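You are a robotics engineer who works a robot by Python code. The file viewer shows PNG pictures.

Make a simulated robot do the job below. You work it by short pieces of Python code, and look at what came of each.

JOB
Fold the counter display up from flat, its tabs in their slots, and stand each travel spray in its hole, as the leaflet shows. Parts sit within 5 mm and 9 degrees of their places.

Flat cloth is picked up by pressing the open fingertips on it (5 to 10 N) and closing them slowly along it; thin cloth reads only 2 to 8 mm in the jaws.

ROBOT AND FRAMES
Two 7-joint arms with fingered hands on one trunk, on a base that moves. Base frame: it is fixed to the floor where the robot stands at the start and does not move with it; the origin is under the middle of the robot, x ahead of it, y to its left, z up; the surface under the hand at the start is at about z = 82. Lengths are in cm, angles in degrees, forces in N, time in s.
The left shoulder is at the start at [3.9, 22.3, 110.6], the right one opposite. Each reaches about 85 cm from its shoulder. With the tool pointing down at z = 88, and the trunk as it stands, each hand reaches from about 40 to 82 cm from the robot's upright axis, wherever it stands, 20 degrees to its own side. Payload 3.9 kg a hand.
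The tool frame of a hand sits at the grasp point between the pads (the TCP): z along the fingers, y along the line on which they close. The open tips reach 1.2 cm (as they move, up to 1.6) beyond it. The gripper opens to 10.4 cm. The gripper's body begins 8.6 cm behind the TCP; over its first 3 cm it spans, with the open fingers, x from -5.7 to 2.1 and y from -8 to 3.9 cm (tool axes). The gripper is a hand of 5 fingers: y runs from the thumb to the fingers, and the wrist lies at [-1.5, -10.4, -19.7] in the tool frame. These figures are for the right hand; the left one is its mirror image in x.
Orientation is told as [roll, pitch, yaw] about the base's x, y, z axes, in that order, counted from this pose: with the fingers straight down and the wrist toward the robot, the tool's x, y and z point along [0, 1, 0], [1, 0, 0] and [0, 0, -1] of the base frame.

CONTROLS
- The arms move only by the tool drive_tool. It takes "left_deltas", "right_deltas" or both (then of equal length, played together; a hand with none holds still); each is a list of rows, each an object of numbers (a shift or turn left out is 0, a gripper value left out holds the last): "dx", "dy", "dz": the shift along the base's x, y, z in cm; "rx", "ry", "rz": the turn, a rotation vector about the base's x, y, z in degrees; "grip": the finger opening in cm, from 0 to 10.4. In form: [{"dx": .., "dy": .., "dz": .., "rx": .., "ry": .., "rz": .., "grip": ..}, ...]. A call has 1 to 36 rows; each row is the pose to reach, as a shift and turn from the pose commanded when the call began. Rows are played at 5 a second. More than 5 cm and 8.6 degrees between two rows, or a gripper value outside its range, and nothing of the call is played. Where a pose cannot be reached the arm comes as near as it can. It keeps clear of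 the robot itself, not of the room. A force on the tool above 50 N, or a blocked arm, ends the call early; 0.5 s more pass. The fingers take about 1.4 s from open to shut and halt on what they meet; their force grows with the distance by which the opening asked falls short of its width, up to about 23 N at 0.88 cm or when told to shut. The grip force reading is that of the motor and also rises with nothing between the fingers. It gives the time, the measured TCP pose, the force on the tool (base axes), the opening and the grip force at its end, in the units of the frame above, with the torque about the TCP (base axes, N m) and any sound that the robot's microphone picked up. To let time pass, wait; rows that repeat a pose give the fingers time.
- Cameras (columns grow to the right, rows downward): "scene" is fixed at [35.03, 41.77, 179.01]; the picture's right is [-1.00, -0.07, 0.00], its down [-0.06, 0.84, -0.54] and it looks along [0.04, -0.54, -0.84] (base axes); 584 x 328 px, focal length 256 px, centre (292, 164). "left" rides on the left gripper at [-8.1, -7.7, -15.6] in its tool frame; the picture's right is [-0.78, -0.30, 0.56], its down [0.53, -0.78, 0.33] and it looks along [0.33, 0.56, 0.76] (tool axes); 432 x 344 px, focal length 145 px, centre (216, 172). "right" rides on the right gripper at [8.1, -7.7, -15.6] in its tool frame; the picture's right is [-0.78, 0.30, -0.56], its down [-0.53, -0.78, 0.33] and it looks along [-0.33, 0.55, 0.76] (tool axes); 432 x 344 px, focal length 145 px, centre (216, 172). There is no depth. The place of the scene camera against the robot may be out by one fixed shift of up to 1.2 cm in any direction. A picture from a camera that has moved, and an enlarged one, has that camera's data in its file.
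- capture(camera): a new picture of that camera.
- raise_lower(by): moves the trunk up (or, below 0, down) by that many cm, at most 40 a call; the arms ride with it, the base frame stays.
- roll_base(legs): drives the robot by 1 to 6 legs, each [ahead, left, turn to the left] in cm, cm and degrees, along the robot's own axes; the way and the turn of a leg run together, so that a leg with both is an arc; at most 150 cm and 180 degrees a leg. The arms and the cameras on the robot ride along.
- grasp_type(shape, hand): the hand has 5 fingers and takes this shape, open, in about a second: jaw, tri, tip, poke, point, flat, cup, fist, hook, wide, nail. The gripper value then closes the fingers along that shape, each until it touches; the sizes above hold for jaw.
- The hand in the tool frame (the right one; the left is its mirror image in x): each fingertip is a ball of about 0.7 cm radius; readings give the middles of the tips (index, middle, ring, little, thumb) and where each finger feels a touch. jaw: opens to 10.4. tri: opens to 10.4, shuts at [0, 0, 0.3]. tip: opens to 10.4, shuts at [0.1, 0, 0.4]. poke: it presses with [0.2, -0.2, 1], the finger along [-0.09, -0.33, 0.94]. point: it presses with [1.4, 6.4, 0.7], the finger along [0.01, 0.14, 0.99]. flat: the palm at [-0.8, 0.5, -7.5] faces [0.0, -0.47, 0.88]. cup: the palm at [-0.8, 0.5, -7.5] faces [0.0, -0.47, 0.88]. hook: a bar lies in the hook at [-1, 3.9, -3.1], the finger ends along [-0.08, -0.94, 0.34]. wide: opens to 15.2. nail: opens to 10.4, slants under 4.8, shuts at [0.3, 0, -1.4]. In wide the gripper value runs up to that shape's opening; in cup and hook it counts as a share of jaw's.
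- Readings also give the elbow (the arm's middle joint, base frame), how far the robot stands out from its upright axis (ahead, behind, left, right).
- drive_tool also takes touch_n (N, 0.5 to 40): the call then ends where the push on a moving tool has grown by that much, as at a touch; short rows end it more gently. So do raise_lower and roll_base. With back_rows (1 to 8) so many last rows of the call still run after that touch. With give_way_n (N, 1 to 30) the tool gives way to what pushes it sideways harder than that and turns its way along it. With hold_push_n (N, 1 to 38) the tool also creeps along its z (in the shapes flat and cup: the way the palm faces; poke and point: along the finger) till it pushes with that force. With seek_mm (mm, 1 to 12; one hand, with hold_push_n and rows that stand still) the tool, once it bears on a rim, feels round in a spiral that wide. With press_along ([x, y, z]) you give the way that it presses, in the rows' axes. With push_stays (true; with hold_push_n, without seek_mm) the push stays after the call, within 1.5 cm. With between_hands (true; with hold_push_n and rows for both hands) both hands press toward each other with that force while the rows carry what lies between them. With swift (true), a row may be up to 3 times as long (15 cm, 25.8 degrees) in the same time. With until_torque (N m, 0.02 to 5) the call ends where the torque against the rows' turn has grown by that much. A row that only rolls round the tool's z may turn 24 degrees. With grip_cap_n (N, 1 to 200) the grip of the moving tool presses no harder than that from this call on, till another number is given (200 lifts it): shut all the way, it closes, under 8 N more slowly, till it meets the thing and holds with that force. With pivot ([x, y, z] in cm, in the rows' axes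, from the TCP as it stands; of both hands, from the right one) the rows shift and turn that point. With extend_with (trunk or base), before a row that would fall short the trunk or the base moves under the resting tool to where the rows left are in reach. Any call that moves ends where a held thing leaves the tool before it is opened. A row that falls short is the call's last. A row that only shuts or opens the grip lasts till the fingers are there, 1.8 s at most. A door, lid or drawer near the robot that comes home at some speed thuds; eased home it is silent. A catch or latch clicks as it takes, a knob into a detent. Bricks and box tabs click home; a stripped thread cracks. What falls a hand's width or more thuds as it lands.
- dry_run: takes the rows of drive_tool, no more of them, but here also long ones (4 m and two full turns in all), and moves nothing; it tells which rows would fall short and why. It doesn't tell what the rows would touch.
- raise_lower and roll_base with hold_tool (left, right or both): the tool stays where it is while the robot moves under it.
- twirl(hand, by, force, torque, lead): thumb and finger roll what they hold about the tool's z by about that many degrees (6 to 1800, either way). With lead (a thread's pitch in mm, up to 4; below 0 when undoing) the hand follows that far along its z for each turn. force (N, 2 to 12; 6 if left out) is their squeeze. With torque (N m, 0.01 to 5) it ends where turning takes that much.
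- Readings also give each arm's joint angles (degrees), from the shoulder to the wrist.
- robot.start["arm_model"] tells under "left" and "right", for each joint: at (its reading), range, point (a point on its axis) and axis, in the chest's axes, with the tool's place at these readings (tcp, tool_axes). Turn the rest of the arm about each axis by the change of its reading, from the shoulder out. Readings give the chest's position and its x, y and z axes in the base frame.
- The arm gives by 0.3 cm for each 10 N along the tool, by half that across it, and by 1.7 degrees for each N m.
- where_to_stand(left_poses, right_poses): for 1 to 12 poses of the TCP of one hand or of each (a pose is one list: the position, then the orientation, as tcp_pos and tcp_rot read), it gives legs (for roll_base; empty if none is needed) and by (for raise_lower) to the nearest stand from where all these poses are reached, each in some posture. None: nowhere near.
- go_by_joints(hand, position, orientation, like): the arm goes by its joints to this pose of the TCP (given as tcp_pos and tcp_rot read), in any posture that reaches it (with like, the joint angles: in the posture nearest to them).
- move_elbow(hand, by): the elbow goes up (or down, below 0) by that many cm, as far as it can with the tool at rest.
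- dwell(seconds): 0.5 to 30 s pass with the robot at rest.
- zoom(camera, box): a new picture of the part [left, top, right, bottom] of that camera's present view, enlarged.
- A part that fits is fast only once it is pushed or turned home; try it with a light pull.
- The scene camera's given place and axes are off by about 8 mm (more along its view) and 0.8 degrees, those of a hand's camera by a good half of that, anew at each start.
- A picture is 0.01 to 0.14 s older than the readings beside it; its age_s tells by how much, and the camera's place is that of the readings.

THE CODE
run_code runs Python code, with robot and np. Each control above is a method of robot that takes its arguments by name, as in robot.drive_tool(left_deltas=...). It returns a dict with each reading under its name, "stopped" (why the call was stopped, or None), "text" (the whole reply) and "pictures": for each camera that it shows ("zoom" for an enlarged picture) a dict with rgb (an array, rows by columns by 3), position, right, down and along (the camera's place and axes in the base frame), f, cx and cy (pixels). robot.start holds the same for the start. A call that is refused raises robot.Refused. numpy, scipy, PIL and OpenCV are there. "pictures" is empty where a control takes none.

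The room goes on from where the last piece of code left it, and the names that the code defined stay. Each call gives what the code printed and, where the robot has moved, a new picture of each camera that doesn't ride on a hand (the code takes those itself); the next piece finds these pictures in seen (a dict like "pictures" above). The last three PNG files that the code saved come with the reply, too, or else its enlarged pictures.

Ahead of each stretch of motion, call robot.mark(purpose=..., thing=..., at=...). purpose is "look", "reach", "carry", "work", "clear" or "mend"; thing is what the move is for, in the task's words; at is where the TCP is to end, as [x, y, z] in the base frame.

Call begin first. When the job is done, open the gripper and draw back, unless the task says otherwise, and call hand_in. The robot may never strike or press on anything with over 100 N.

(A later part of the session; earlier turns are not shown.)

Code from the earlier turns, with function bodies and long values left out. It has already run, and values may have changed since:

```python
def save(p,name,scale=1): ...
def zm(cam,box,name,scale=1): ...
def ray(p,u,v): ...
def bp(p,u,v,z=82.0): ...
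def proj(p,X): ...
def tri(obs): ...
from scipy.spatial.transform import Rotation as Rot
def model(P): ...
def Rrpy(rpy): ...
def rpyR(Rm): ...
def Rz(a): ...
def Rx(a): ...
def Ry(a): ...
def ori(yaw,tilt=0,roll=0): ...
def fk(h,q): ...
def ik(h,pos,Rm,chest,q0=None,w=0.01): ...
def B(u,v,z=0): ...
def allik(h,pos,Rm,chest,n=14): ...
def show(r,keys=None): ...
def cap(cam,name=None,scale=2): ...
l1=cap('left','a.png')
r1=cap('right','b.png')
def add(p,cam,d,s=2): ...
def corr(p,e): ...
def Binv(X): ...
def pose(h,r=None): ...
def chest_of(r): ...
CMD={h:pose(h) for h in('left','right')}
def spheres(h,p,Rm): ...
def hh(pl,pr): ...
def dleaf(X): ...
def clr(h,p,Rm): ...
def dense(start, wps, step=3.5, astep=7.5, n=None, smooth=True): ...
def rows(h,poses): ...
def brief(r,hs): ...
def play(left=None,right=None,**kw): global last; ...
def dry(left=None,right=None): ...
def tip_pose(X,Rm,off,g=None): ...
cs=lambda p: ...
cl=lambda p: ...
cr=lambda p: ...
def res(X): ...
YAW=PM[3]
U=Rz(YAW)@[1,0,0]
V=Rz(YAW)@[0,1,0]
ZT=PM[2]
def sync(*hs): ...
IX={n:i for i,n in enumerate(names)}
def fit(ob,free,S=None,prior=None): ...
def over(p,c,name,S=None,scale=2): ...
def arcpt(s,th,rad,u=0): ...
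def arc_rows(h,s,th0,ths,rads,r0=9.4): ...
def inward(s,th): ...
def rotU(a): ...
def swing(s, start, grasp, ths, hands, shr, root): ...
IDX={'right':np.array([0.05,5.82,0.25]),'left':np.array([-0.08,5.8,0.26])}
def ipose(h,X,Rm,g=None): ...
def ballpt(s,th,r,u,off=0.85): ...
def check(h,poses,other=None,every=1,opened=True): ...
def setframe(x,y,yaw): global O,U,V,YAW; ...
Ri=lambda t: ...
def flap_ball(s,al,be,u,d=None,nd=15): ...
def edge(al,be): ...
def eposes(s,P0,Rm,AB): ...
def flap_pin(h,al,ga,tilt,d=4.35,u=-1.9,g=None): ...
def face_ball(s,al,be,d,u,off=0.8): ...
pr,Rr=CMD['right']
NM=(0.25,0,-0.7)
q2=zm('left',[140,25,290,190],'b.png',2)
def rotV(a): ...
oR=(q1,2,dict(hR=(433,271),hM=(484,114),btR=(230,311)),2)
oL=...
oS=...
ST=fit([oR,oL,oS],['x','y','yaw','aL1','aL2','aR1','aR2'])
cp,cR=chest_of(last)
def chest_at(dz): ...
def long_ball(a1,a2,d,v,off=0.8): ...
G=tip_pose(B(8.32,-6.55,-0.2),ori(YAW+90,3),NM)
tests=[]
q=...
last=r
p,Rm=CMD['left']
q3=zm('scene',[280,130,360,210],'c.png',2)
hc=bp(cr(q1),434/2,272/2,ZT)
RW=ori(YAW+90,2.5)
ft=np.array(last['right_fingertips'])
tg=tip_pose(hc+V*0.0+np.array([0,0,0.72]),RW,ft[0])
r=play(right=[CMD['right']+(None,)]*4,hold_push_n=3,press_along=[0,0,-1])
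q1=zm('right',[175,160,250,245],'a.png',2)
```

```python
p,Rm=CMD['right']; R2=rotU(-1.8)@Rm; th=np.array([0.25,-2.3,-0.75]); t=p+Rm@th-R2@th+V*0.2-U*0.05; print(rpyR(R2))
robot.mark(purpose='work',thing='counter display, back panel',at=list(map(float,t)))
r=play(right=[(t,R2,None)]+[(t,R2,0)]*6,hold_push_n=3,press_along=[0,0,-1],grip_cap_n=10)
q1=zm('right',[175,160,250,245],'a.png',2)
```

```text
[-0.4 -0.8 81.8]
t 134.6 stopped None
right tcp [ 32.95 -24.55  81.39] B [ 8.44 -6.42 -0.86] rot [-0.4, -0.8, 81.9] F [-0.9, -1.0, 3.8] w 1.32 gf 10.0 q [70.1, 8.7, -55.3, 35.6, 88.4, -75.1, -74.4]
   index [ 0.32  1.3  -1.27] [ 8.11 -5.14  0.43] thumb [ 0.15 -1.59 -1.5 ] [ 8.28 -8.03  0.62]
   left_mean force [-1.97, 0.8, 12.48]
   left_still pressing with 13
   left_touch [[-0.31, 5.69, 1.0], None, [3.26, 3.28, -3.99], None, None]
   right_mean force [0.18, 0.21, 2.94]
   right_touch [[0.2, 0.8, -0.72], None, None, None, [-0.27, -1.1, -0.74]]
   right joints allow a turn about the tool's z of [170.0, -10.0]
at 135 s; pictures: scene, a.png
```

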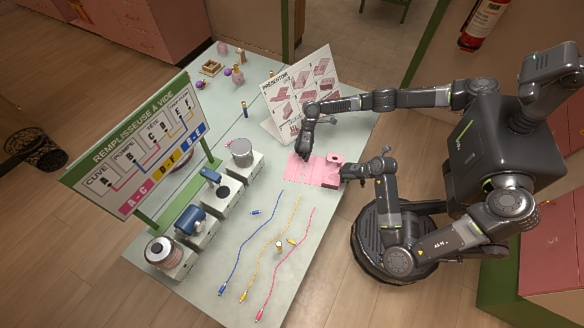

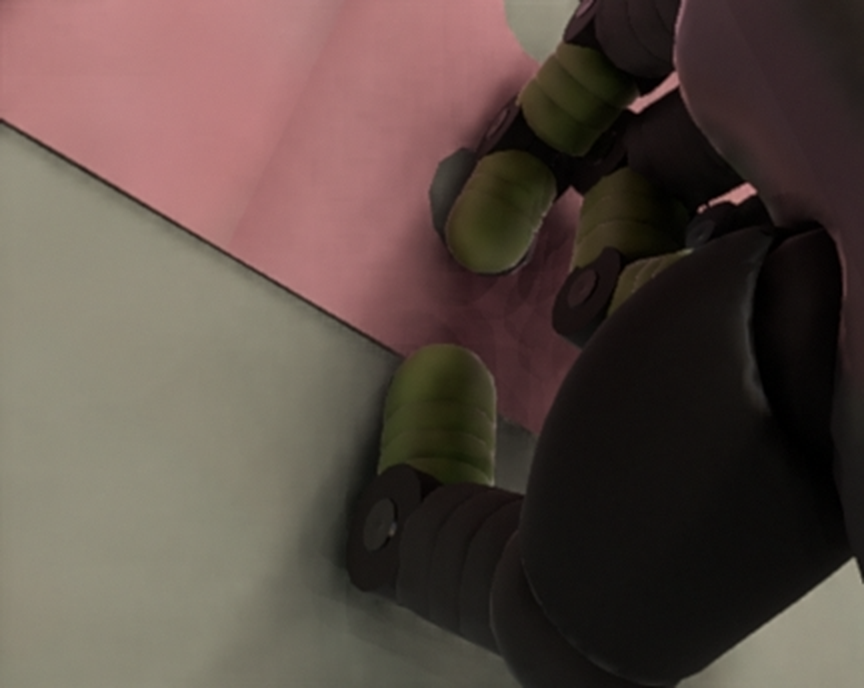

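```python
G0=pose('right'); GP=G0[0]+G0[1]@np.array([0.0,-0.15,-0.73]); print(Binv(GP)); CMD['right']=(G0[0]+np.array([0,0,-0.1]),G0[1])
c=B(-0.03,Binv(GP)[1],Binv(GP)[2]); d=GP-c; off=G0[1].T@(GP-G0[0])
ps_=[]
for th in (1.5,4.5,9,15,22,30,38,46,54,61,67,71,72):
    R2=rotV(-th)@G0[1]; X=c+rotV(-th)@(d*(1-min(th*0.003,0.08)/8.4)); ps_.append((X-R2@off,R2,None))
dry(right=ps_)
robot.mark(purpose='work',thing='counter display, back panel',at=list(map(float,ps_[-1][0])))
r=play(right=ps_)
q1=cap('right','a.png')
q2=zm('left',[110,0,300,200],'b.png',2)
q3=zm('scene',[280,115,370,210],'c.png',2)
```

```text
[ 8.43 -6.58 -0.13]
every row is in reach
right fingertips at the last pose, as now bent (base frame): [[26.7, -22.4, 89.8], [22.5, -23.3, 92.3], [22.4, -23.6, 94.0], [22.3, -23.7, 95.3], [26.2, -25.2, 90.0]]
t 139.8 stopped None
right tcp [ 27.77 -23.71  89.94] B [ 3.19 -6.33  7.69] rot [-72.3, -0.4, 82.5] F [1.3, -1.9, 3.6] w 1.22 gf 10.4 q [34.7, 34.2, -49.9, 110.7, 15.3, -30.9, -47.5]
   index [ 0.32  1.3  -1.27] [ 1.87 -5.05  7.78] thumb [ 0.22 -1.61 -1.38] [ 1.83 -7.96  7.89]
   left_still pressing with 13
   left_touch [[-0.42, 5.55, 0.98], None, [3.27, 3.33, -4.0], None, None]
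   right_touch [[0.34, 0.92, -0.67], None, None, None, [-0.29, -1.12, -0.72]]
   right joints allow a turn about the tool's z of [70.0, -120.0]
at 140 s; pictures: scene, a.png, b.png, c.png
```

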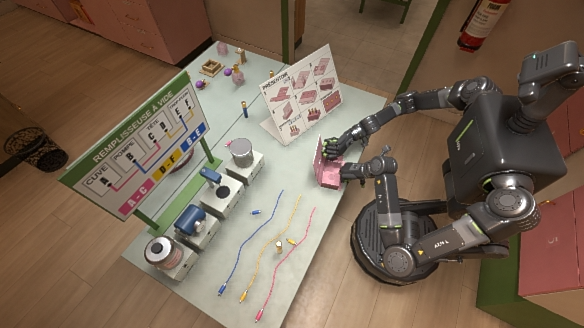

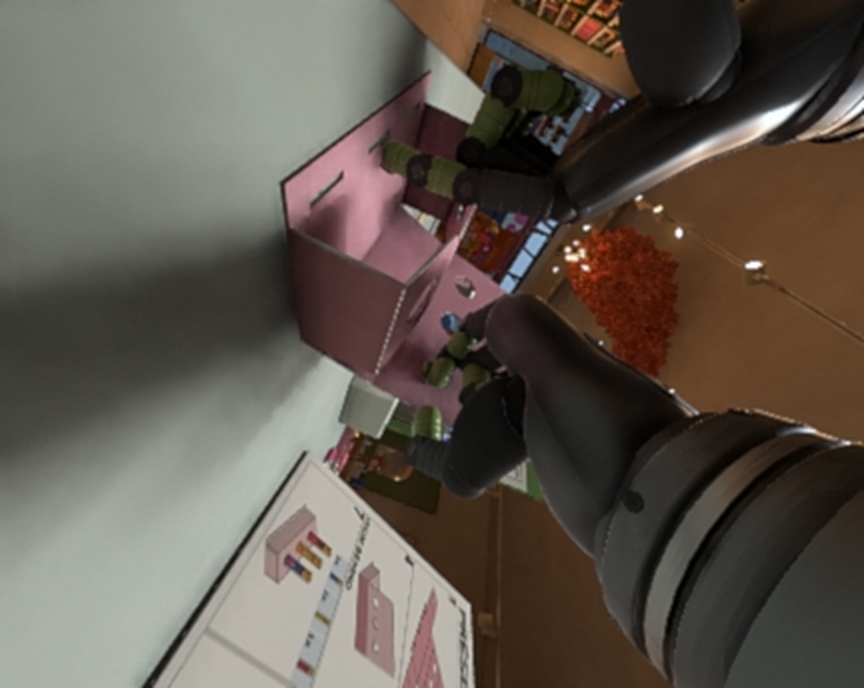

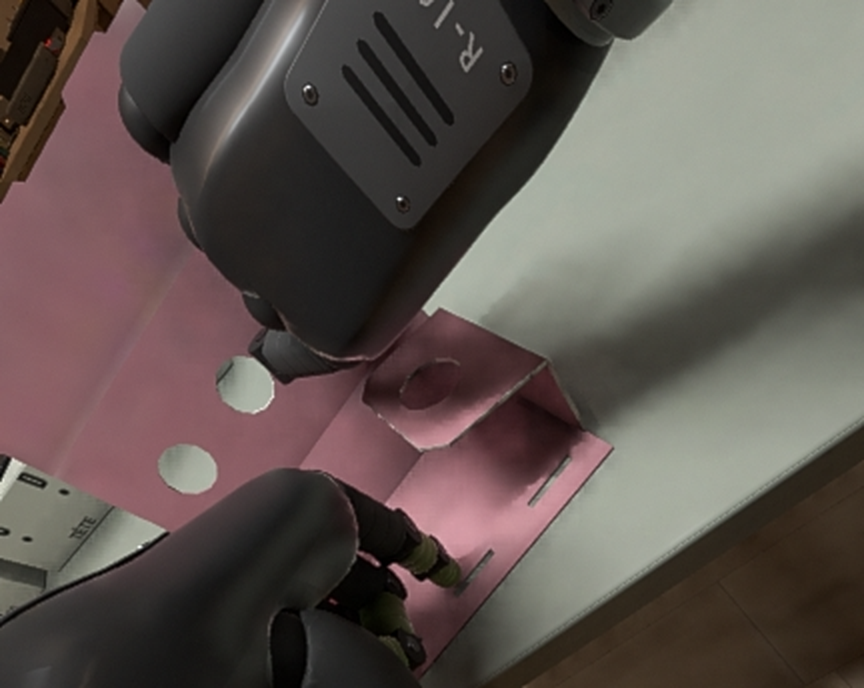

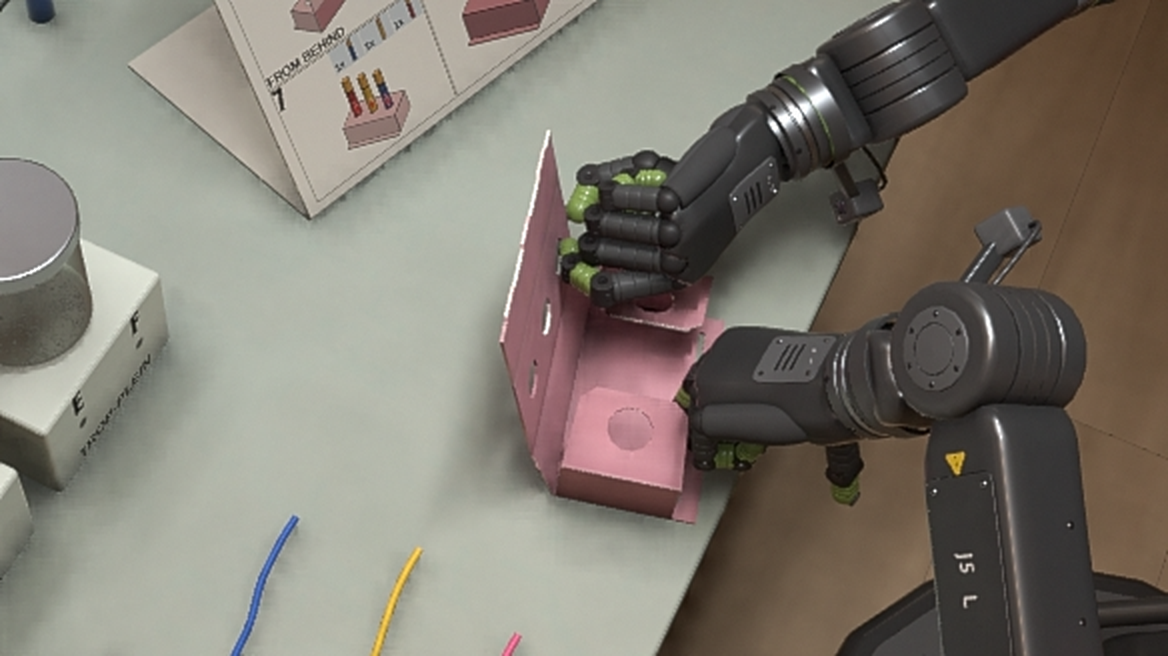

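```python
p,Rm=pose('right'); ch=chest_of(last)
for yaw,tilt,ro in((10,-5,70),(15,-5,55),(20,-5,55),(25,-5,50),(40,0,50),(60,0,50),(75,-5,45)):
    R2=ori(YAW+yaw,tilt,ro); x=ipose('right',long_ball(35,0,6.6,-6.0,1.2),R2)
    q,e,pts=ik('right',x[0],R2,ch,[50,30,-40,70,100,-70,-10])
    print(yaw,tilt,ro,'rot',round(np.degrees(Rot.from_matrix(R2@Rm.T).magnitude())),[float(v) for v in clr('right',x[0],R2)[1::2]],q.round(0),round(e,2),'thumb',Binv(x[0]+R2@[0,-5.95,0.2]).round(1),'idx',Binv(x[0]+R2@IDX['right']).round(1))
q3=zm('scene',[255,40,350,150],'c.png',2)
print('leaflet corner',bp(cs(q3),245,316,ZT),Binv(bp(cs(q3),245,316,ZT)),bp(cs(q3),416,186,ZT))
```

```text
10 -5 70 rot 151 [5.2, 2.2] [ 38.  22. -22.  71.  94. -58.  11.] 0.0 thumb [-1.4 -9.1  5.9] idx [ 9.9 -6.   5.5]
15 -5 55 rot 139 [6.7, 3.7] [ 47.  28. -35.  73.  90. -59.  14.] 0.0 thumb [-1.1 -9.9  6.1] idx [ 9.9 -6.   5.5]
20 -5 55 rot 138 [5.4, 3.7] [ 50.  26. -35.  67.  94. -64.   7.] 0.0 thumb [ -0.8 -10.9   6.1] idx [ 9.9 -6.   5.5]
25 -5 50 rot 133 [5.2, 4.2] [ 55.  26. -40.  63.  96. -67.   2.] 0.0 thumb [ -0.3 -11.7   6.2] idx [ 9.9 -6.   5.5]
40 0 50 rot 128 [0.7, 4.0] [ 62.  21. -41.  45. 102. -77. -17.] 0.0 thumb [  1.  -13.6   5.5] idx [ 9.9 -6.   5.5]
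60 0 50 rot 124 [-4.8, 4.0] [ 77.   6. -22.   7.  79. -94. -45.] 2.88 thumb [  4.1 -16.2   5.5] idx [ 9.9 -6.   5.5]
75 -5 45 rot 118 [-3.5, 4.7] [ 81.   5. -43.   7.  88. -97. -56.] 6.47 thumb [  7.6 -17.5   6.3] idx [ 9.9 -6.   5.5]
leaflet corner [ 42.64 -29.77  82.25] [ 18.78 -10.2    0.  ] [ 15.05 -60.42  82.25]
at 142 s; pictures: c.png
```

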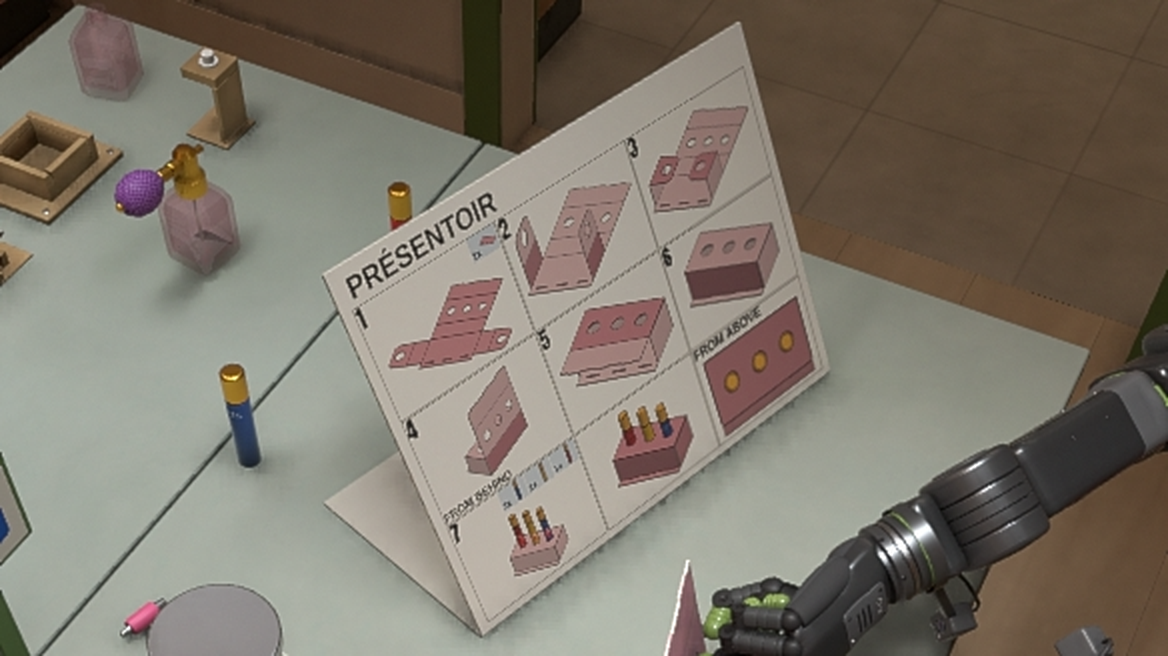

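```python
LA=np.array([42.7,-29.8,82.2]); LB=np.array([15.05,-60.4,82.2])
LT=tri([(cs(q3),324/2,275/2),(cr(pr if False else robot.start['pictures'].get('right',None) or r1),397/2,37/2)]); print(LT); LT=LT[0]
RP=ori(YAW+20,-5,55); p0,Rm0=CMD['right']
rv=Rot.from_matrix(RP@Rm0.T).as_rotvec(); Ri=lambda t: Rot.from_rotvec(rv*t).as_matrix()@Rm0
app=[(p0,Rm0,2.6)]*2+dense(CMD['right'],[(B(2.5,-9.5,10.5),Ri(0.2),3.5),(B(2.5,-13,11),Ri(0.5),10.4),ipose('right',B(8.6,-10.6,6.6),Ri(0.88),10.4),ipose('right',B(9.7,-9.2,5.3),RP,10.4)],astep=8.2)
print(len(app)); check('right',app,every=2); print([x[2] for x in app])
```

```text
(array([ 50.54, -28.13, 113.34]), [np.float64(3.752434424970053), np.float64(3.7524344249700494)])
21
0 idx [ 3.5 -0.6  7.5] thumb [  3.5 -12.4   7.5] hh 4.6 (1, 1) leaf 15.9 tab 1.4 q [ 36.  35. -51. 110.  15. -30. -46.] 0.0
2 idx [ 3.5 -1.   8.1] thumb [  3.3 -12.8   7.7] hh 5.0 (1, 1) leaf 15.9 tab 2.4 q [ 36.  35. -50. 111.  18. -32. -45.] 0.0
4 idx [ 3.6 -2.7 10.2] thumb [  2.4 -14.3   8.5] hh 7.6 (1, 1) leaf 15.6 tab 6.9 q [ 41.  38. -49. 113.  29. -39. -35.] 0.0
6 idx [ 3.9 -4.6 11.8] thumb [  1.4 -15.6   8.9] hh 7.7 (11, 11) leaf 14.5 tab 11.1 q [ 48.  42. -51. 113.  40. -43. -24.] 0.0
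8 idx [ 4.7 -6.2 12.3] thumb [  0.5 -16.6   8.7] hh 7.9 (11, 11) leaf 12.4 tab 11.6 q [ 53.  45. -52. 109.  54. -44. -17.] 0.0
10 idx [ 5.4 -8.  12.6] thumb [ -0.3 -17.4   8.7] hh 9.9 (11, 11) leaf 10.3 tab 12.0 q [ 56.  46. -52. 105.  67. -46. -13.] 0.0
12 idx [ 6.4 -8.9 11.5] thumb [ -0.9 -17.3   7.8] hh 12.3 (11, 11) leaf 8.4 tab 11.2 q [ 54.  44. -48.  98.  78. -50. -11.] 0.0
14 idx [ 7.4 -9.6  9.8] thumb [ -1.3 -16.9   6.8] hh 15.3 (11, 11) leaf 5.7 tab 9.9 q [ 52.  41. -43.  89.  85. -55.  -9.] 0.0
16 idx [  8.2 -10.2   7.8] thumb [ -1.5 -16.5   6. ] hh 18.2 (1, 9) leaf 2.4 tab 7.1 q [ 49.  37. -38.  81.  90. -60.  -5.] 0.0
18 idx [  9.  -10.1   6.1] thumb [ -1.4 -15.4   5.7] hh 18.2 (1, 9) leaf -0.6 tab 4.7 q [ 49.  32. -35.  72.  94. -64.  -0.] 0.0
20 idx [ 9.7 -9.2  5.3] thumb [ -1.  -14.1   5.9] hh 17.7 (1, 9) leaf -2.0 tab 3.5 q [ 49.  29. -33.  66.  96. -66.   4.] 0.0
[2.6, 2.6, 3.5, 3.5, 3.5, 3.5, 10.4, 10.4, 10.4, 10.4, 10.4, 10.4, 10.4, 10.4, 10.4, 10.4, 10.4, 10.4, 10.4, 10.4, 10.4]
at 142 s; pictures: none, as the robot has not moved
```

```python
a=tri([(cs(q3),324/2,275/2),(cr(r1),397/2,37/2),(cl(l1),500/2,137/2)]); print(a); LT=a[0]
b=tri([(cs(q3),738/2,22/2),(cr(r1),527/2,266/2)]); print(b); LT2=b[0]
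print('base plate corner',bp(cs(q3),324/2,503/2,ZT))
check('right',app,every=4)
```

```text
(array([ 54.17, -39.03, 108.47]), [np.float64(0.06639970070178755), np.float64(0.08548047733476022), np.float64(0.11740747668858474)])
(array([ 26.35, -70.26, 108.37]), [np.float64(0.08348236091386035), np.float64(0.08348236091386992)])
base plate corner [ 57.44 -42.02  82.25]
0 idx [ 3.5 -0.6  7.5] thumb [  3.5 -12.4   7.5] hh 4.6 (1, 1) leaf 17.1 tab 1.4 q [ 36.  35. -51. 110.  15. -30. -46.] 0.0
4 idx [ 3.6 -2.7 10.2] thumb [  2.4 -14.3   8.5] hh 7.6 (1, 1) leaf 17.6 tab 6.9 q [ 41.  38. -49. 113.  29. -39. -35.] 0.0
8 idx [ 4.7 -6.2 12.3] thumb [  0.5 -16.6   8.7] hh 7.9 (11, 11) leaf 16.5 tab 11.6 q [ 53.  45. -52. 109.  54. -44. -17.] 0.0
12 idx [ 6.4 -8.9 11.5] thumb [ -0.9 -17.3   7.8] hh 12.3 (11, 11) leaf 12.2 tab 11.2 q [ 54.  44. -48.  98.  78. -50. -11.] 0.0
16 idx [  8.2 -10.2   7.8] thumb [ -1.5 -16.5   6. ] hh 18.2 (1, 9) leaf 7.5 tab 7.1 q [ 49.  37. -38.  81.  90. -60.  -5.] 0.0
20 idx [ 9.7 -9.2  5.3] thumb [ -1.  -14.1   5.9] hh 17.7 (1, 9) leaf 4.0 tab 3.5 q [ 49.  29. -33.  66.  96. -66.   4.] 0.0
at 142 s; pictures: none, as the robot has not moved
```

```python
RP=ori(YAW+17,-5,55)
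rv=Rot.from_matrix(RP@Rm0.T).as_rotvec()
app=[(p0,Rm0,2.6)]*2+dense(CMD['right'],[(B(2.5,-9.5,10.5),Ri(0.2),3.5),(B(2.5,-13,11),Ri(0.5),10.4),ipose('right',B(8.6,-10.6,6.6),Ri(0.88),10.4),ipose('right',B(9.7,-9.0,5.2),RP,10.4)],astep=8.2)
robot.mark(purpose='reach',thing='counter display, back panel',at=list(map(float,app[-1][0])))
r=play(right=app)
q1=zm('right',[110,70,290,240],'a.png',2)
q2=zm('left',[110,0,300,200],'b.png',2)
q3=zm('scene',[280,115,370,210],'c.png',2)
```

```text
t 148.2 stopped None
right tcp [ 28.27 -28.72  87.82] B [  4.4  -11.22   5.57] rot [55.1, 3.0, 12.9] F [0.2, 0.1, -0.9] w 9.77 gf 0.2 q [44.8, 26.5, -26.9, 70.9, 88.6, -66.6, 8.9]
   index [-0.03  5.85  0.15] [ 9.81 -9.02  5.15] thumb [-0.01 -6.05  0.13] [ -1.27 -13.3    5.8 ]
   left_still pressing with 13
   left_touch [[-0.31, 5.58, 0.96], None, [3.26, 3.24, -4.11], None, None]
   right joints allow a turn about the tool's z of [120.0, -50.0]
at 149 s; pictures: scene, a.png, b.png, c.png
```

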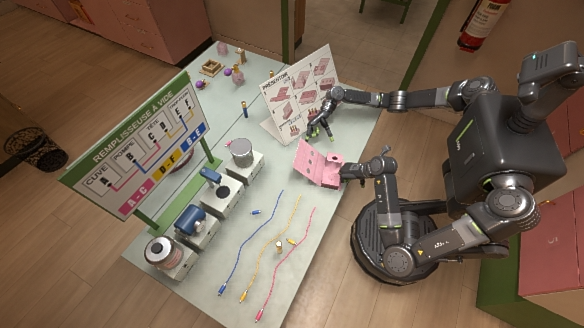

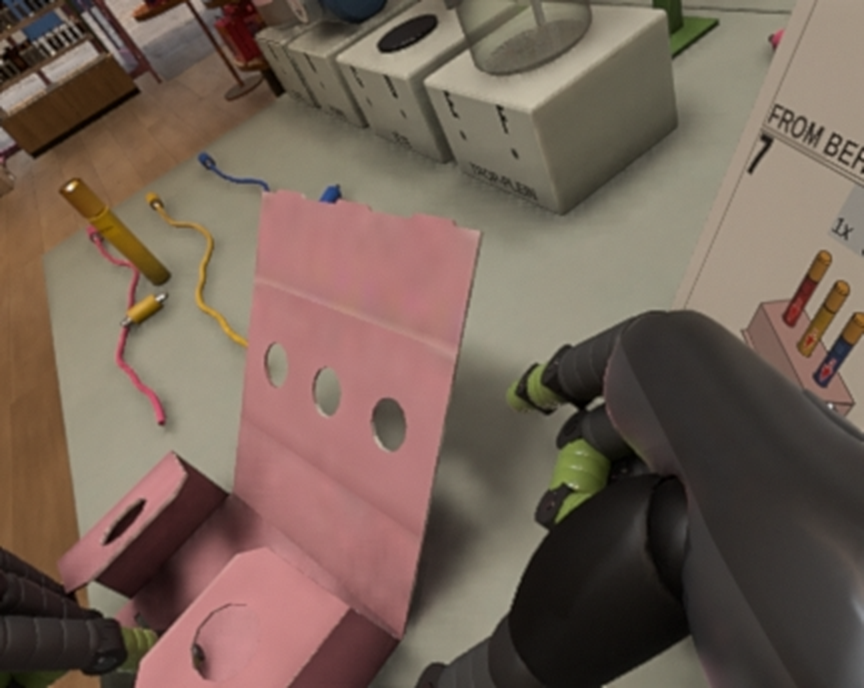

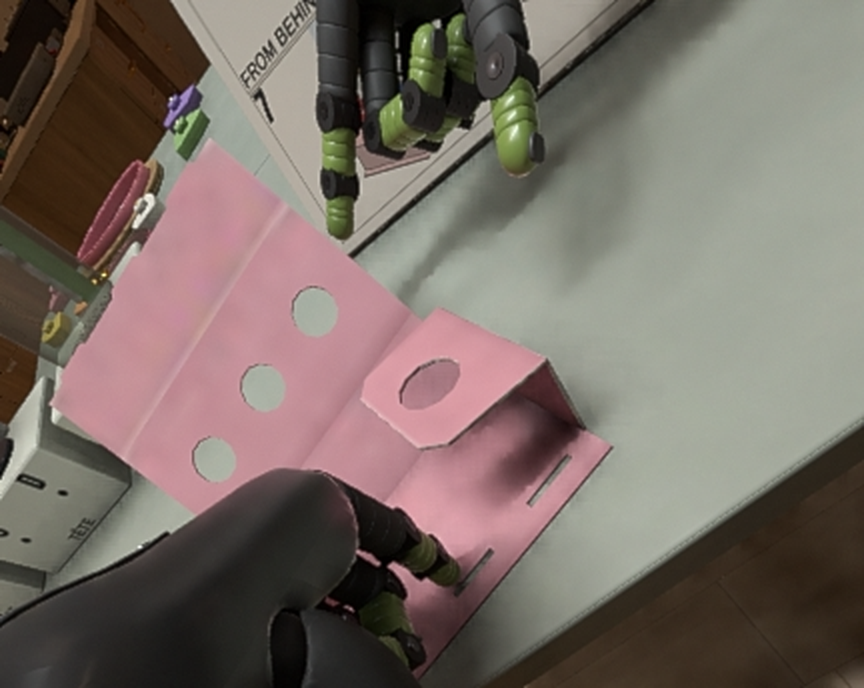

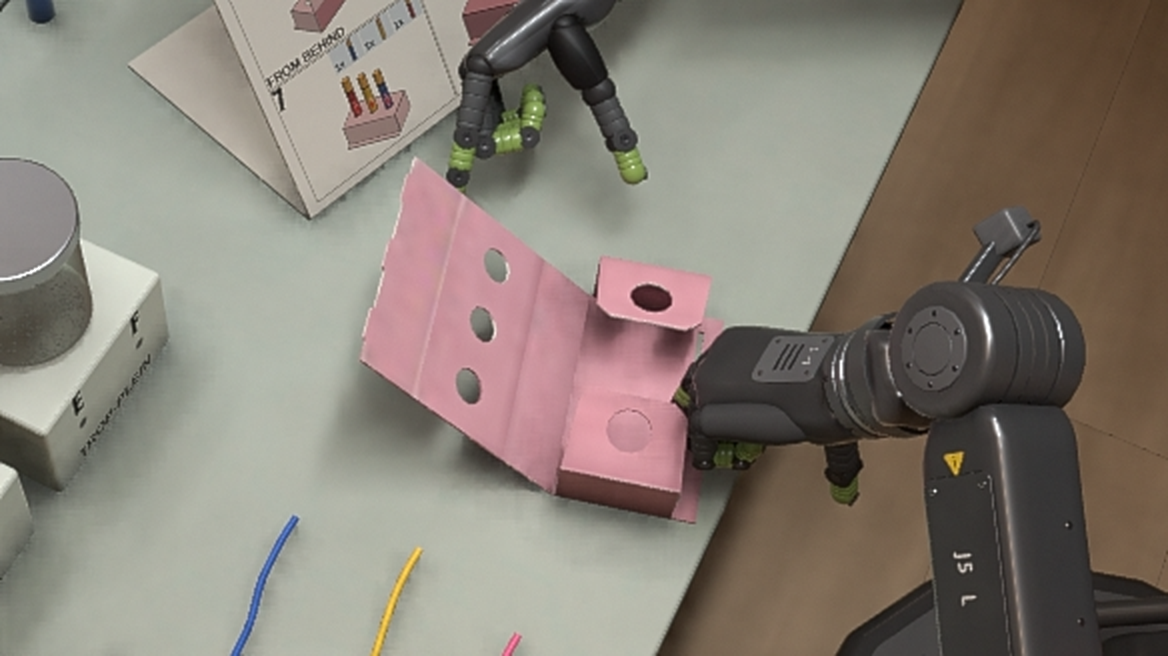

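```python
ST[IX['a1']]=38
oR=(q1,2,dict(eR=(481,231),eL=(261,197),hL=(276,364),hM=(327,391),hR=(389,424),Lcb=(174,453),Lrb=(229,494)),2)
oL=(q2,1,dict(FR=(612,448),Rrf=(582,430),Rhf=(450,446),Ref=(418,449),Rh=(429,383),eR=(211,140),eL=(53,404),hM=(263,388),hR=(315,311),hL=(213,458),tfL=(124,459)),2)
oS=(q3,0,dict(eR=(415,158),eL=(361,359),hL=(469,385),hM=(483,324),hR=(496,265),FL=(695,523),Lh=(629,430),Lcb=(561,471),Lcf=(682,492),Rh=(651,297),Lrb=(556,495)),2)
ST=fit([oR,oL,oS],['x','y','yaw','aL1','aL2','aR1','aR2','a1','a2','a3']); setframe(ST[0],ST[1],ST[3])
def panel_clear(h,p,Rm,a1,a2,a3=0):
    a=np.radians([a1,a1+a2,a1+a2+a3]); P=[np.zeros(2)]
    for L,x in zip((4.65,7.23,4.75),a): P.append(P[-1]+L*np.array([np.cos(x),np.sin(x)]))
    best=99; s=1 if h=='right' else -1
    extra=[(p+Rm@np.array([0,y,z]),rr) for y,z,rr in((5.8,0.2,.75),(5.5,-2,.85),(4.8,-4.2,.9),(3.6,-7,1.0))]
    for c,rr in spheres(h,p,Rm)+extra:
        b=Binv(c); X=b[[0,2]]; dv=max(abs(b[1])-7.5,0)
        for A,Bq in zip(P[:-1],P[1:]):
            t=np.clip((X-A)@(Bq-A)/((Bq-A)@(Bq-A)),0,1); best=min(best,np.hypot(np.linalg.norm(X-A-t*(Bq-A)),dv)-rr)
    return round(float(best),1)
print([(a2,panel_clear('left',*pose('left'),90,a2)) for a2 in range(20,70,5)])
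```

```text
{'x': 25.55, 'y': -17.07, 'yaw': -8.61, 'aL1': 82.51, 'aL2': 76.86, 'aR1': 87.03, 'aR2': 79.18, 'a1': 47.35, 'a2': -10.08, 'a3': 8.2} rms 0.97
[(20, 4.5), (25, 3.6), (30, 2.7), (35, 1.7), (40, 0.7), (45, -0.3), (50, -1.4), (55, -2.4), (60, -1.7), (65, -1.8)]
at 149 s; pictures: none, as the robot has not moved
```

```python
pl,Rl=pose('left'); fi=np.array(last['left_fingertips'][0]); Xi=pl+Rl@fi; print(Binv(Xi))
for tl,yw in((10,-20),(18,-20),(22,-20),(20,-30)):
    R2=ori(YAW+yw,tl); x=tip_pose(Xi,R2,fi); q,e,pts=ik('left',x[0],R2,chest_of(last),last['left_joint angles'])
    print(tl,yw,[(a2,panel_clear('left',x[0],R2,90,a2)) for a2 in range(40,75,5)],'thumb',Binv(x[0]+R2@[0,-6,0.1]).round(1),'midDIP',Binv(x[0]+R2@[1.1,0.4,-3.07]).round(1),q.round(0),round(e,2),'elbow',Binv(pts[3]).round(0))
E1=bp(cs(q3),962/2,0,ZT); E2=bp(cs(q3),655/2,650/2,ZT); print('table edge',Binv(E1),Binv(E2))
seq=[(39,0,6.7,55,-5.9,1.5),(44,3,6.7,55,-5.9,1.2),(52,8,6.6,55,-5.9,1.0),(62,13,6.5,55,-5.9,.9),(73,16,6.35,55,-5.9,.8),(83,18,6.2,54,-5.9,.8),(90,22,6.05,52,-5.9,.8),(90,33,5.9,50,-5.9,.8),(90,44,5.8,48,-5.9,.8),(90,52,5.7,46,-5.9,.8)]
pR=[ipose('right',long_ball(a,b,d,v,o),ori(YAW+17,-5,ro)) for a,b,d,ro,v,o in seq]; check('right',pR,every=3)
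```

```text
[-6.43  0.79  0.65]
10 -20 [(40, 3.4), (45, 2.3), (50, 1.3), (55, 0.3), (60, -0.6), (65, -1.2), (70, -1.2)] thumb [-16.8   4.5  -1. ] midDIP [-11.    3.6   3.2] [ 47.  34. -73. 125.  13. -77.  61.] 0.0 elbow [-30.  38.  13.]
18 -20 [(40, 4.8), (45, 3.9), (50, 2.9), (55, 1.9), (60, 0.9), (65, 0.1), (70, -0.5)] thumb [-16.5   4.4  -2.5] midDIP [-11.3   3.7   2.5] [ 23.  28. -53. 126.  -2. -71.  44.] 0.0 elbow [-39.  35.   5.]
22 -20 [(40, 5.2), (45, 4.6), (50, 3.7), (55, 2.7), (60, 1.7), (65, 0.8), (70, 0.1)] thumb [-16.3   4.3  -3.2] midDIP [-11.4   3.7   2.1] [ 18.  27. -50. 126.  -7. -65.  42.] 0.0 elbow [-42.  34.   4.]
20 -30 [(40, 4.5), (45, 3.5), (50, 2.5), (55, 1.5), (60, 0.5), (65, -0.5), (70, -1.2)] thumb [-15.6   6.1  -2.9] midDIP [-10.8   4.5   2.3] [ 26.  36. -54. 125.   8. -57.  39.] 0.0 elbow [-39.  39.   8.]
table edge [-22.49 -39.43   0.  ] [-7.32 16.21  0.  ]
0 idx [ 9.8 -5.9  6. ] thumb [ -1.1 -10.2   6.6] hh 14.6 (1, 9) leaf 6.4 tab 4.2 q [ 48.  28. -36.  73.  92. -60.  13.] 0.0
3 idx [ 4.7 -5.9 10.2] thumb [ -6.2 -10.2  10.8] hh 12.9 (1, 9) leaf 12.1 tab 8.4 q [ 45.  36. -37.  91.  91. -58.  26.] 0.0
6 idx [-1.5 -5.9 10.6] thumb [-12.4 -10.2  11.2] hh 10.4 (1, 0) leaf 17.3 tab 9.1 q [ 42.  46. -41. 107.  87. -52.  37.] 0.0
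9 idx [-4.  -5.9  8.8] thumb [-14.9 -10.1   9.6] hh 8.8 (1, 0) leaf 19.0 tab 7.9 q [ 46.  51. -50. 114.  80. -49.  44.] 0.0
at 149 s; pictures: none, as the robot has not moved
```

```python
sync('left','right')
R2=ori(YAW-20,18); rv=Rot.from_matrix(R2@Rl.T).as_rotvec()
pL=[tip_pose(Xi,Rot.from_rotvec(rv*t).as_matrix()@Rl,fi) for t in (0.12,0.38,0.66,0.9,1,1)]
robot.mark(purpose='work',thing='counter display, hold the base',at=list(map(float,pL[-1][0])))
r=play(left=pL,hold_push_n=10,press_along=[0,0,-1],push_stays=True)
q3=zm('scene',[280,115,370,210],'c.png',2)
```

```text
t 150.5 stopped None
left tcp [ 14.52 -12.63  81.71] B [-11.57   2.74  -0.54] rot [0.0, -16.4, -28.2] F [-0.5, 0.4, 3.0] w 9.01 gf 0.1 q [35.3, 33.7, -65.9, 126.5, 0.6, -72.8, 56.5]
   index [-0.02  5.    0.44] [-6.94  1.07  0.45] thumb [ 0.01 -5.91  0.08] [-16.89   4.65  -2.29]
   left_still pressing with 10
   left_touch [[0.04, 4.92, 0.88], None, None, None, None]
   left joints allow a turn about the tool's z of [290.0, -80.0]
at 151 s; pictures: scene, c.png
```

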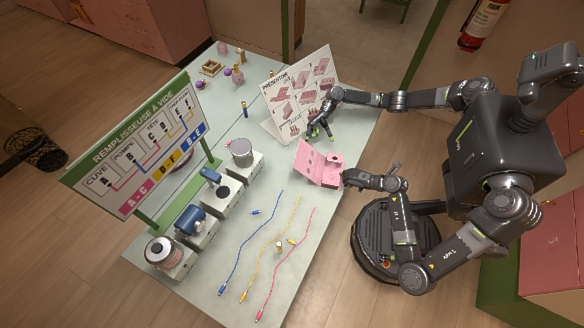

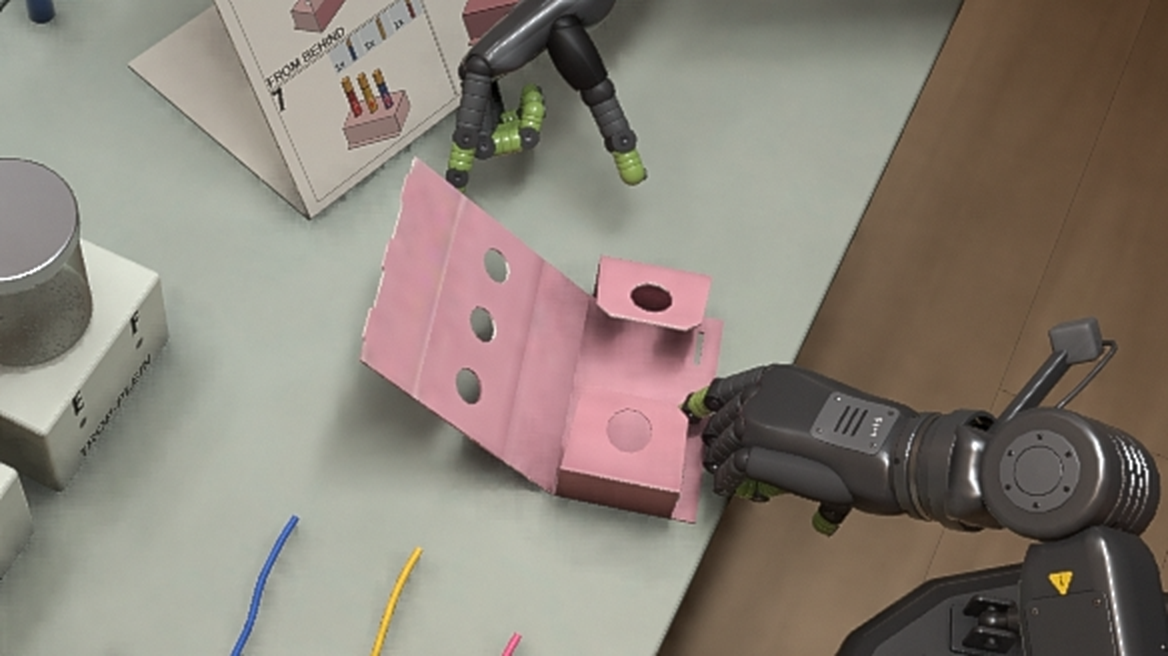

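```python
IDX['right']=np.array([0.0,5.85,0.18])
pR=[ipose('right',B(9.8,-8.2,5.2),ori(YAW+17,-5,55)),ipose('right',B(9.8,-6.5,5.45),ori(YAW+17,-5,55))]+[ipose('right',long_ball(a,b,d,v,o),ori(YAW+17,-5,ro)) for a,b,d,ro,v,o in seq]
pR[-1]=ipose('right',long_ball(90,50,5.72,-5.9,.8),ori(YAW+17,-5,46))
robot.mark(purpose='work',thing='counter display, back wall and top',at=list(map(float,pR[-1][0])))
r=play(right=pR); print(r['left_ft_force'])
q1=zm('right',[110,70,290,240],'a.png',2)
q2=zm('left',[130,30,320,230],'b.png',2)
q3=zm('scene',[290,125,370,205],'c.png',2)
```

```text
t 153.4 stopped None
right tcp [ 15.38 -23.65  91.69] B [-9.07 -8.02  9.44] rot [46.1, 3.3, 12.1] F [0.8, 0.4, 2.4] w 9.1 gf 0.0 q [32.3, 38.5, -28.6, 113.9, 72.7, -65.3, 39.3]
   index [0.08 5.84 0.24] [-3.7  -5.75  9.  ] thumb [-0.01 -6.05  0.13] [-14.76 -10.08   9.69]
   left_still pressing with 10
   left_touch [[0.0, 5.08, 0.89], None, None, None, None]
   right_touch [[-0.19, 5.48, 0.65], None, None, None, None]
   right joints allow a turn about the tool's z of [170.0, -190.0]
[-1.3, 0.4, 10.2]
at 154 s; pictures: scene, a.png, b.png, c.png
```

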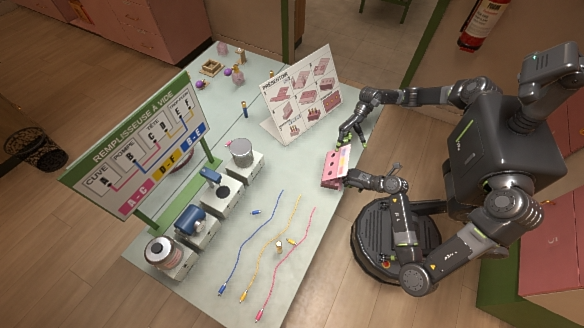

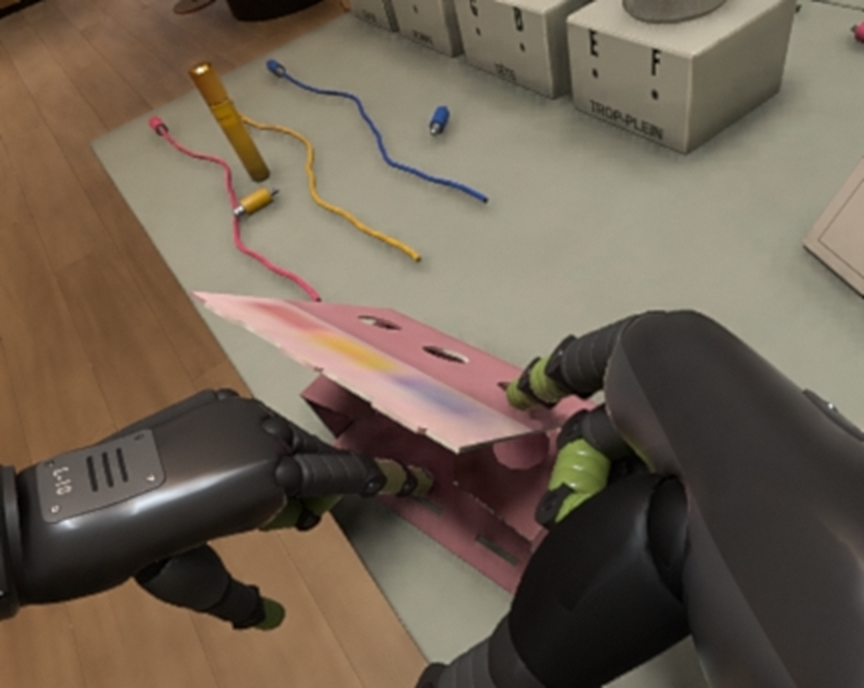

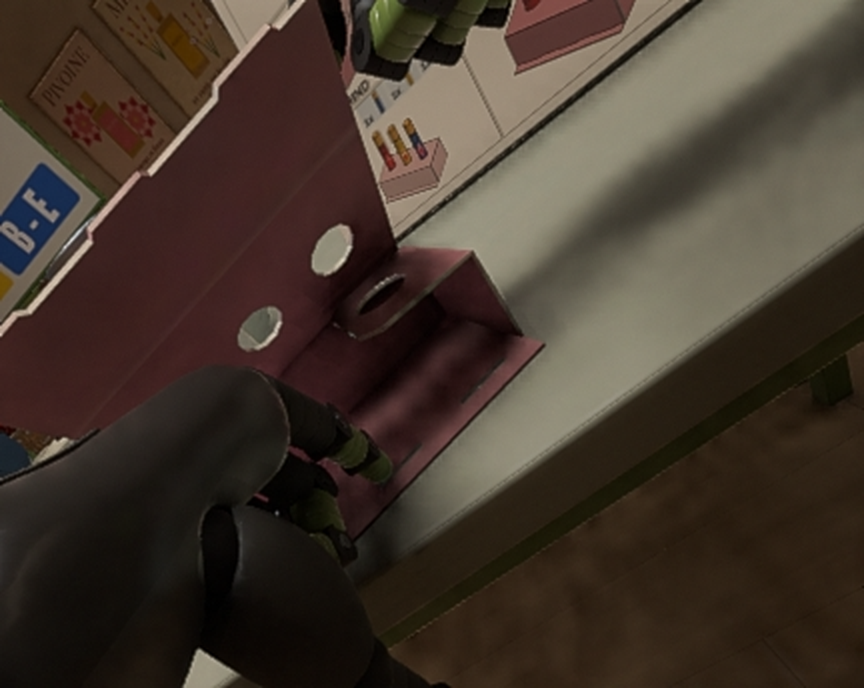

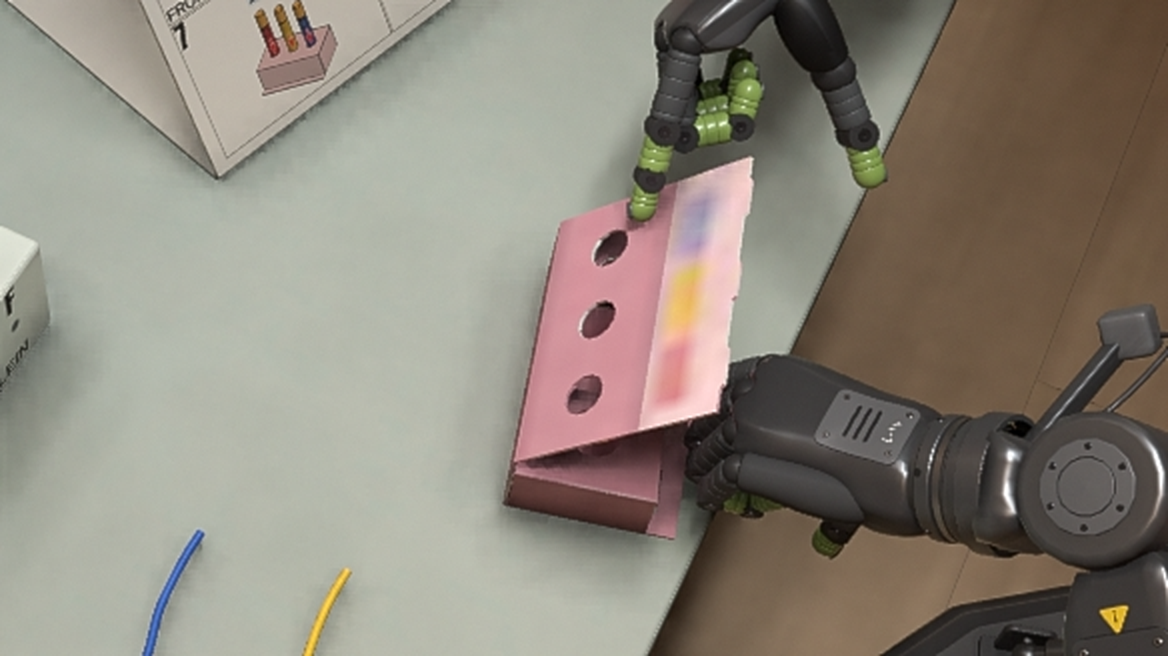

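```python
S2=ST.copy(); S2[IX['a1']]=90; S2[IX['a2']]=50; S2[IX['a3']]=0
S2=fit([(q2,1,dict(FR=(544,344),Rrf=(521,335),Rcf=(470,254),hR=(332,249),hM=(260,328)),2),(q3,0,dict(FL=(675,538),Lrf=(647,533),eR=(752,157),eL=(718,415),hL=(585,395),hM=(598,320),hR=(610,247),btR=(562,220),btL=(515,460)),2)],['x','y','yaw','a1','a2','a3'],S=S2)
setframe(S2[0],S2[1],S2[3]); ST[IX['a1']],ST[IX['a2']],ST[IX['a3']]=90,50,0
sync('left','right'); pl,Rl=CMD['left']; fi=np.array(last['left_fingertips'][0]); print(Binv(pl+Rl@fi),Binv(CMD['right'][0]+CMD['right'][1]@IDX['right']),Binv(long_ball(90,50,5.72,-5.9)))
IDX['left']=np.array([0,5.1,0.42])
RFr=ori(YAW-20,4)
L=[(-6.95,1.05,1.15,18),(-8.4,1.0,1.6,18),(-11.0,0.7,2.0,17),(-13.4,0.2,2.8,14),(-14.5,-0.5,4.5,11),(-14.7,-1.2,6.3,8),(-14.2,-1.9,7.8,6),(-12.8,-2.3,8.0,4),(-11.6,-2.5,7.2,4),(-11.1,-2.5,6.5,4)]
A=[50,52,55,60,67,75,82,86,88,88]
pL=[ipose('left',B(u,v,z),ori(YAW-20,t)) for u,v,z,t in L]
pR=[ipose('right',long_ball(90,a,5.72-(a-50)*0.011,-5.8,.8),ori(YAW+17,-5,46-(a-50)*0.16)) for a in A]
print([panel_clear('left',x[0],x[1],90,a) for x,a in zip(pL,A)]); print([panel_clear('left',x[0],x[1],90,a) for x,a in zip(pL[:-1],A[1:])]); check('left',pL,pR,every=3)
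```

```text
{'x': 25.55, 'y': -17.1, 'yaw': -8.75, 'a1': 89.2, 'a2': 49.98, 'a3': -4.01} rms 0.61
[-6.84  0.9   0.34] [-3.65 -5.83  8.98] [-3.87 -5.9   8.94]
[3.0, 3.4, 4.2, 4.6, 3.4, 2.0, 1.7, 2.0, 1.7, 1.0]
[2.6, 2.8, 3.2, 3.4, 2.2, 1.5, 2.3, 2.5, 1.7]
0 idx [-6.9  1.   1.2] thumb [-16.9   4.7  -2.1] hh 10.8 (1, 0) leaf 30.0 tab 1.3 q [ 23.  28. -53. 127.  -2. -72.  43.] 0.0
3 idx [-13.4   0.2   2.8] thumb [-23.5   3.9   0.3] hh 11.5 (1, 9) leaf 35.0 tab 3.6 q [ 12.  20. -49. 138.  -7. -85.  33.] 0.0
6 idx [-14.2  -1.9   7.8] thumb [-24.5   1.9   6.9] hh 8.6 (0, 9) leaf 35.4 tab 9.7 q [  87.   26. -101.  139.   33.  -88.   95.] 0.0
9 idx [-11.1  -2.5   6.5] thumb [-21.5   1.3   5.9] hh 7.1 (0, 0) leaf 32.1 tab 8.6 q [ 83.  27. -97. 131.  35. -84.  87.] 0.0
at 154 s; pictures: none, as the robot has not moved
```

```python
Y=[-20,-21,-24,-28,-32,-35,-37,-38,-38,-38]
pL=[ipose('left',B(u,v,z),ori(YAW+y,t)) for (u,v,z,t),y in zip(L,Y)]
print([panel_clear('left',x[0],x[1],90,a) for x,a in zip(pL,A)]); check('left',pL,pR,every=3); dry(left=pL,right=pR)
fr=[(0,3.9),(12,3.8),(26,3.65),(40,3.5),(54,3.3),(66,3.15),(77,3.0),(85,2.9),(91,2.85)]
def front_ball(a3,d,v,off=0.85):
    g=np.radians(180+a3); X=np.array([-7.23,4.65])+d*np.array([np.cos(g),np.sin(g)])+off*np.array([np.sin(g),-np.cos(g)]); return B(X[0],v,X[1])
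pF=[ipose('left',front_ball(a,d,-2.5),ori(YAW-38,4+a*0.09)) for a,d in fr]; check('left',pF,[pR[-1]]*9,every=2)
for c in ((1.1,3.9,-3.2),(2.8,3.3,-3.9),(4.5,2.6,-5.2),(1.1,0.4,-3.07)): print(Binv(pF[-1][0]+pF[-1][1]@np.array(c)))
```

```text
[3.0, 3.4, 4.0, 4.2, 3.4, 2.1, 1.8, 2.0, 1.7, 1.0]
0 idx [-6.9  1.   1.2] thumb [-16.9   4.7  -2.1] hh 10.8 (1, 0) leaf 30.0 tab 1.3 q [ 23.  28. -53. 127.  -2. -72.  43.] 0.0
3 idx [-13.4   0.2   2.8] thumb [-22.9   5.3   0.3] hh 11.9 (1, 9) leaf 35.1 tab 3.6 q [ 32.  37. -65. 138.   6. -77.  50.] 0.0
6 idx [-14.2  -1.9   7.8] thumb [-23.    4.7   6.9] hh 9.2 (0, 9) leaf 35.5 tab 9.7 q [ 73.  38. -86. 138.  35. -75.  63.] 0.0
9 idx [-11.1  -2.5   6.5] thumb [-19.8   4.3   5.9] hh 7.5 (0, 0) leaf 32.2 tab 8.6 q [ 72.  37. -84. 130.  39. -72.  56.] 0.0
every row is in reach
left fingertips at the last pose, as now bent (base frame): [[14.3, -17.8, 88.1], [11.0, -13.1, 92.9], [12.0, -11.7, 93.7], [12.7, -10.8, 94.4], [6.8, -9.8, 87.8]]
right fingertips at the last pose, as now bent (base frame): [[18.2, -22.2, 87.6], [14.2, -27.2, 91.4], [14.2, -28.9, 90.9], [14.3, -30.2, 90.8], [7.7, -24.6, 88.6]]
0 idx [-11.1  -2.5   5.5] thumb [-19.8   4.3   4.9] hh 7.4 (0, 0) leaf 32.0 tab 7.6 q [ 69.  37. -83. 130.  37. -71.  55.] 0.0
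2 idx [-10.9  -2.5   3.8] thumb [-19.6   4.3   2.8] hh 7.5 (0, 0) leaf 31.5 tab 5.7 q [ 60.  37. -79. 129.  31. -70.  52.] 0.0
4 idx [-9.9 -2.5  2.5] thumb [-18.5   4.2   1. ] hh 7.2 (1, 0) leaf 30.5 tab 4.1 q [ 52.  37. -74. 127.  26. -67.  47.] 0.0
6 idx [-8.7 -2.5  1.9] thumb [-17.3   4.2   0. ] hh 6.8 (1, 0) leaf 29.5 tab 3.2 q [ 47.  37. -70. 125.  24. -65.  43.] 0.0
8 idx [-8.  -2.5  1.8] thumb [-16.6   4.2  -0.3] hh 6.7 (1, 0) leaf 29.0 tab 2.9 q [ 45.  36. -68. 124.  23. -63.  41.] 0.0
[-8.88 -0.44  5.07]
[-8.41  1.35  5.63]
[-8.12  3.28  6.75]
[-11.55   1.65   4.2 ]
at 156 s; pictures: scene
```

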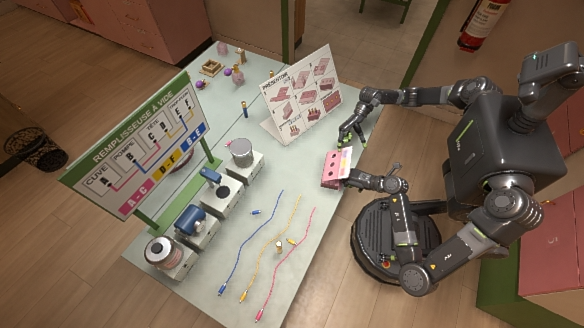

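```python
pL=[(a,b,10.4 if i>0 else None) for i,(a,b,_) in enumerate(pL)]
robot.mark(purpose='work',thing='counter display, top',at=list(map(float,pR[-1][0])))
r=play(left=pL,right=pR)
q1=zm('right',[110,90,290,260],'a.png',2)
q2=zm('left',[130,70,320,250],'b.png',2)
q3=zm('scene',[290,125,370,205],'c.png',2)
```

```text
t 158.6 stopped None
left tcp [ 10.59 -14.2   88.17] B [-15.22   0.59   5.92] rot [-0.1, -2.8, -46.8] F [-0.2, 0.5, 0.7] w 9.74 gf 0.0 q [50.3, 31.3, -61.8, 130.2, 35.8, -83.5, 40.2]
   index [-0.04  5.79  0.21] [-10.69  -3.01   5.99] thumb [ 0.01 -5.91  0.08] [-19.86   4.23   5.55]
right tcp [ 13.4  -23.33  88.19] B [-11.06  -8.01   5.94] rot [40.2, 4.1, 11.6] F [0.7, 0.3, 0.3] w 9.1 gf 0.0 q [29.5, 39.5, -31.7, 117.6, 64.9, -65.3, 41.2]
   index [-0.01  6.3  -0.02] [-5.16 -5.84  5.5 ] thumb [-0.01 -6.05  0.13] [-16.75 -10.04   6.27]
   left_touch [[-0.04, 5.8, 0.95], None, None, None, None]
   left joints allow a turn about the tool's z of [220.0, -40.0]
   right joints allow a turn about the tool's z of [140.0, -200.0]
at 159 s; pictures: scene, a.png, b.png, c.png
```

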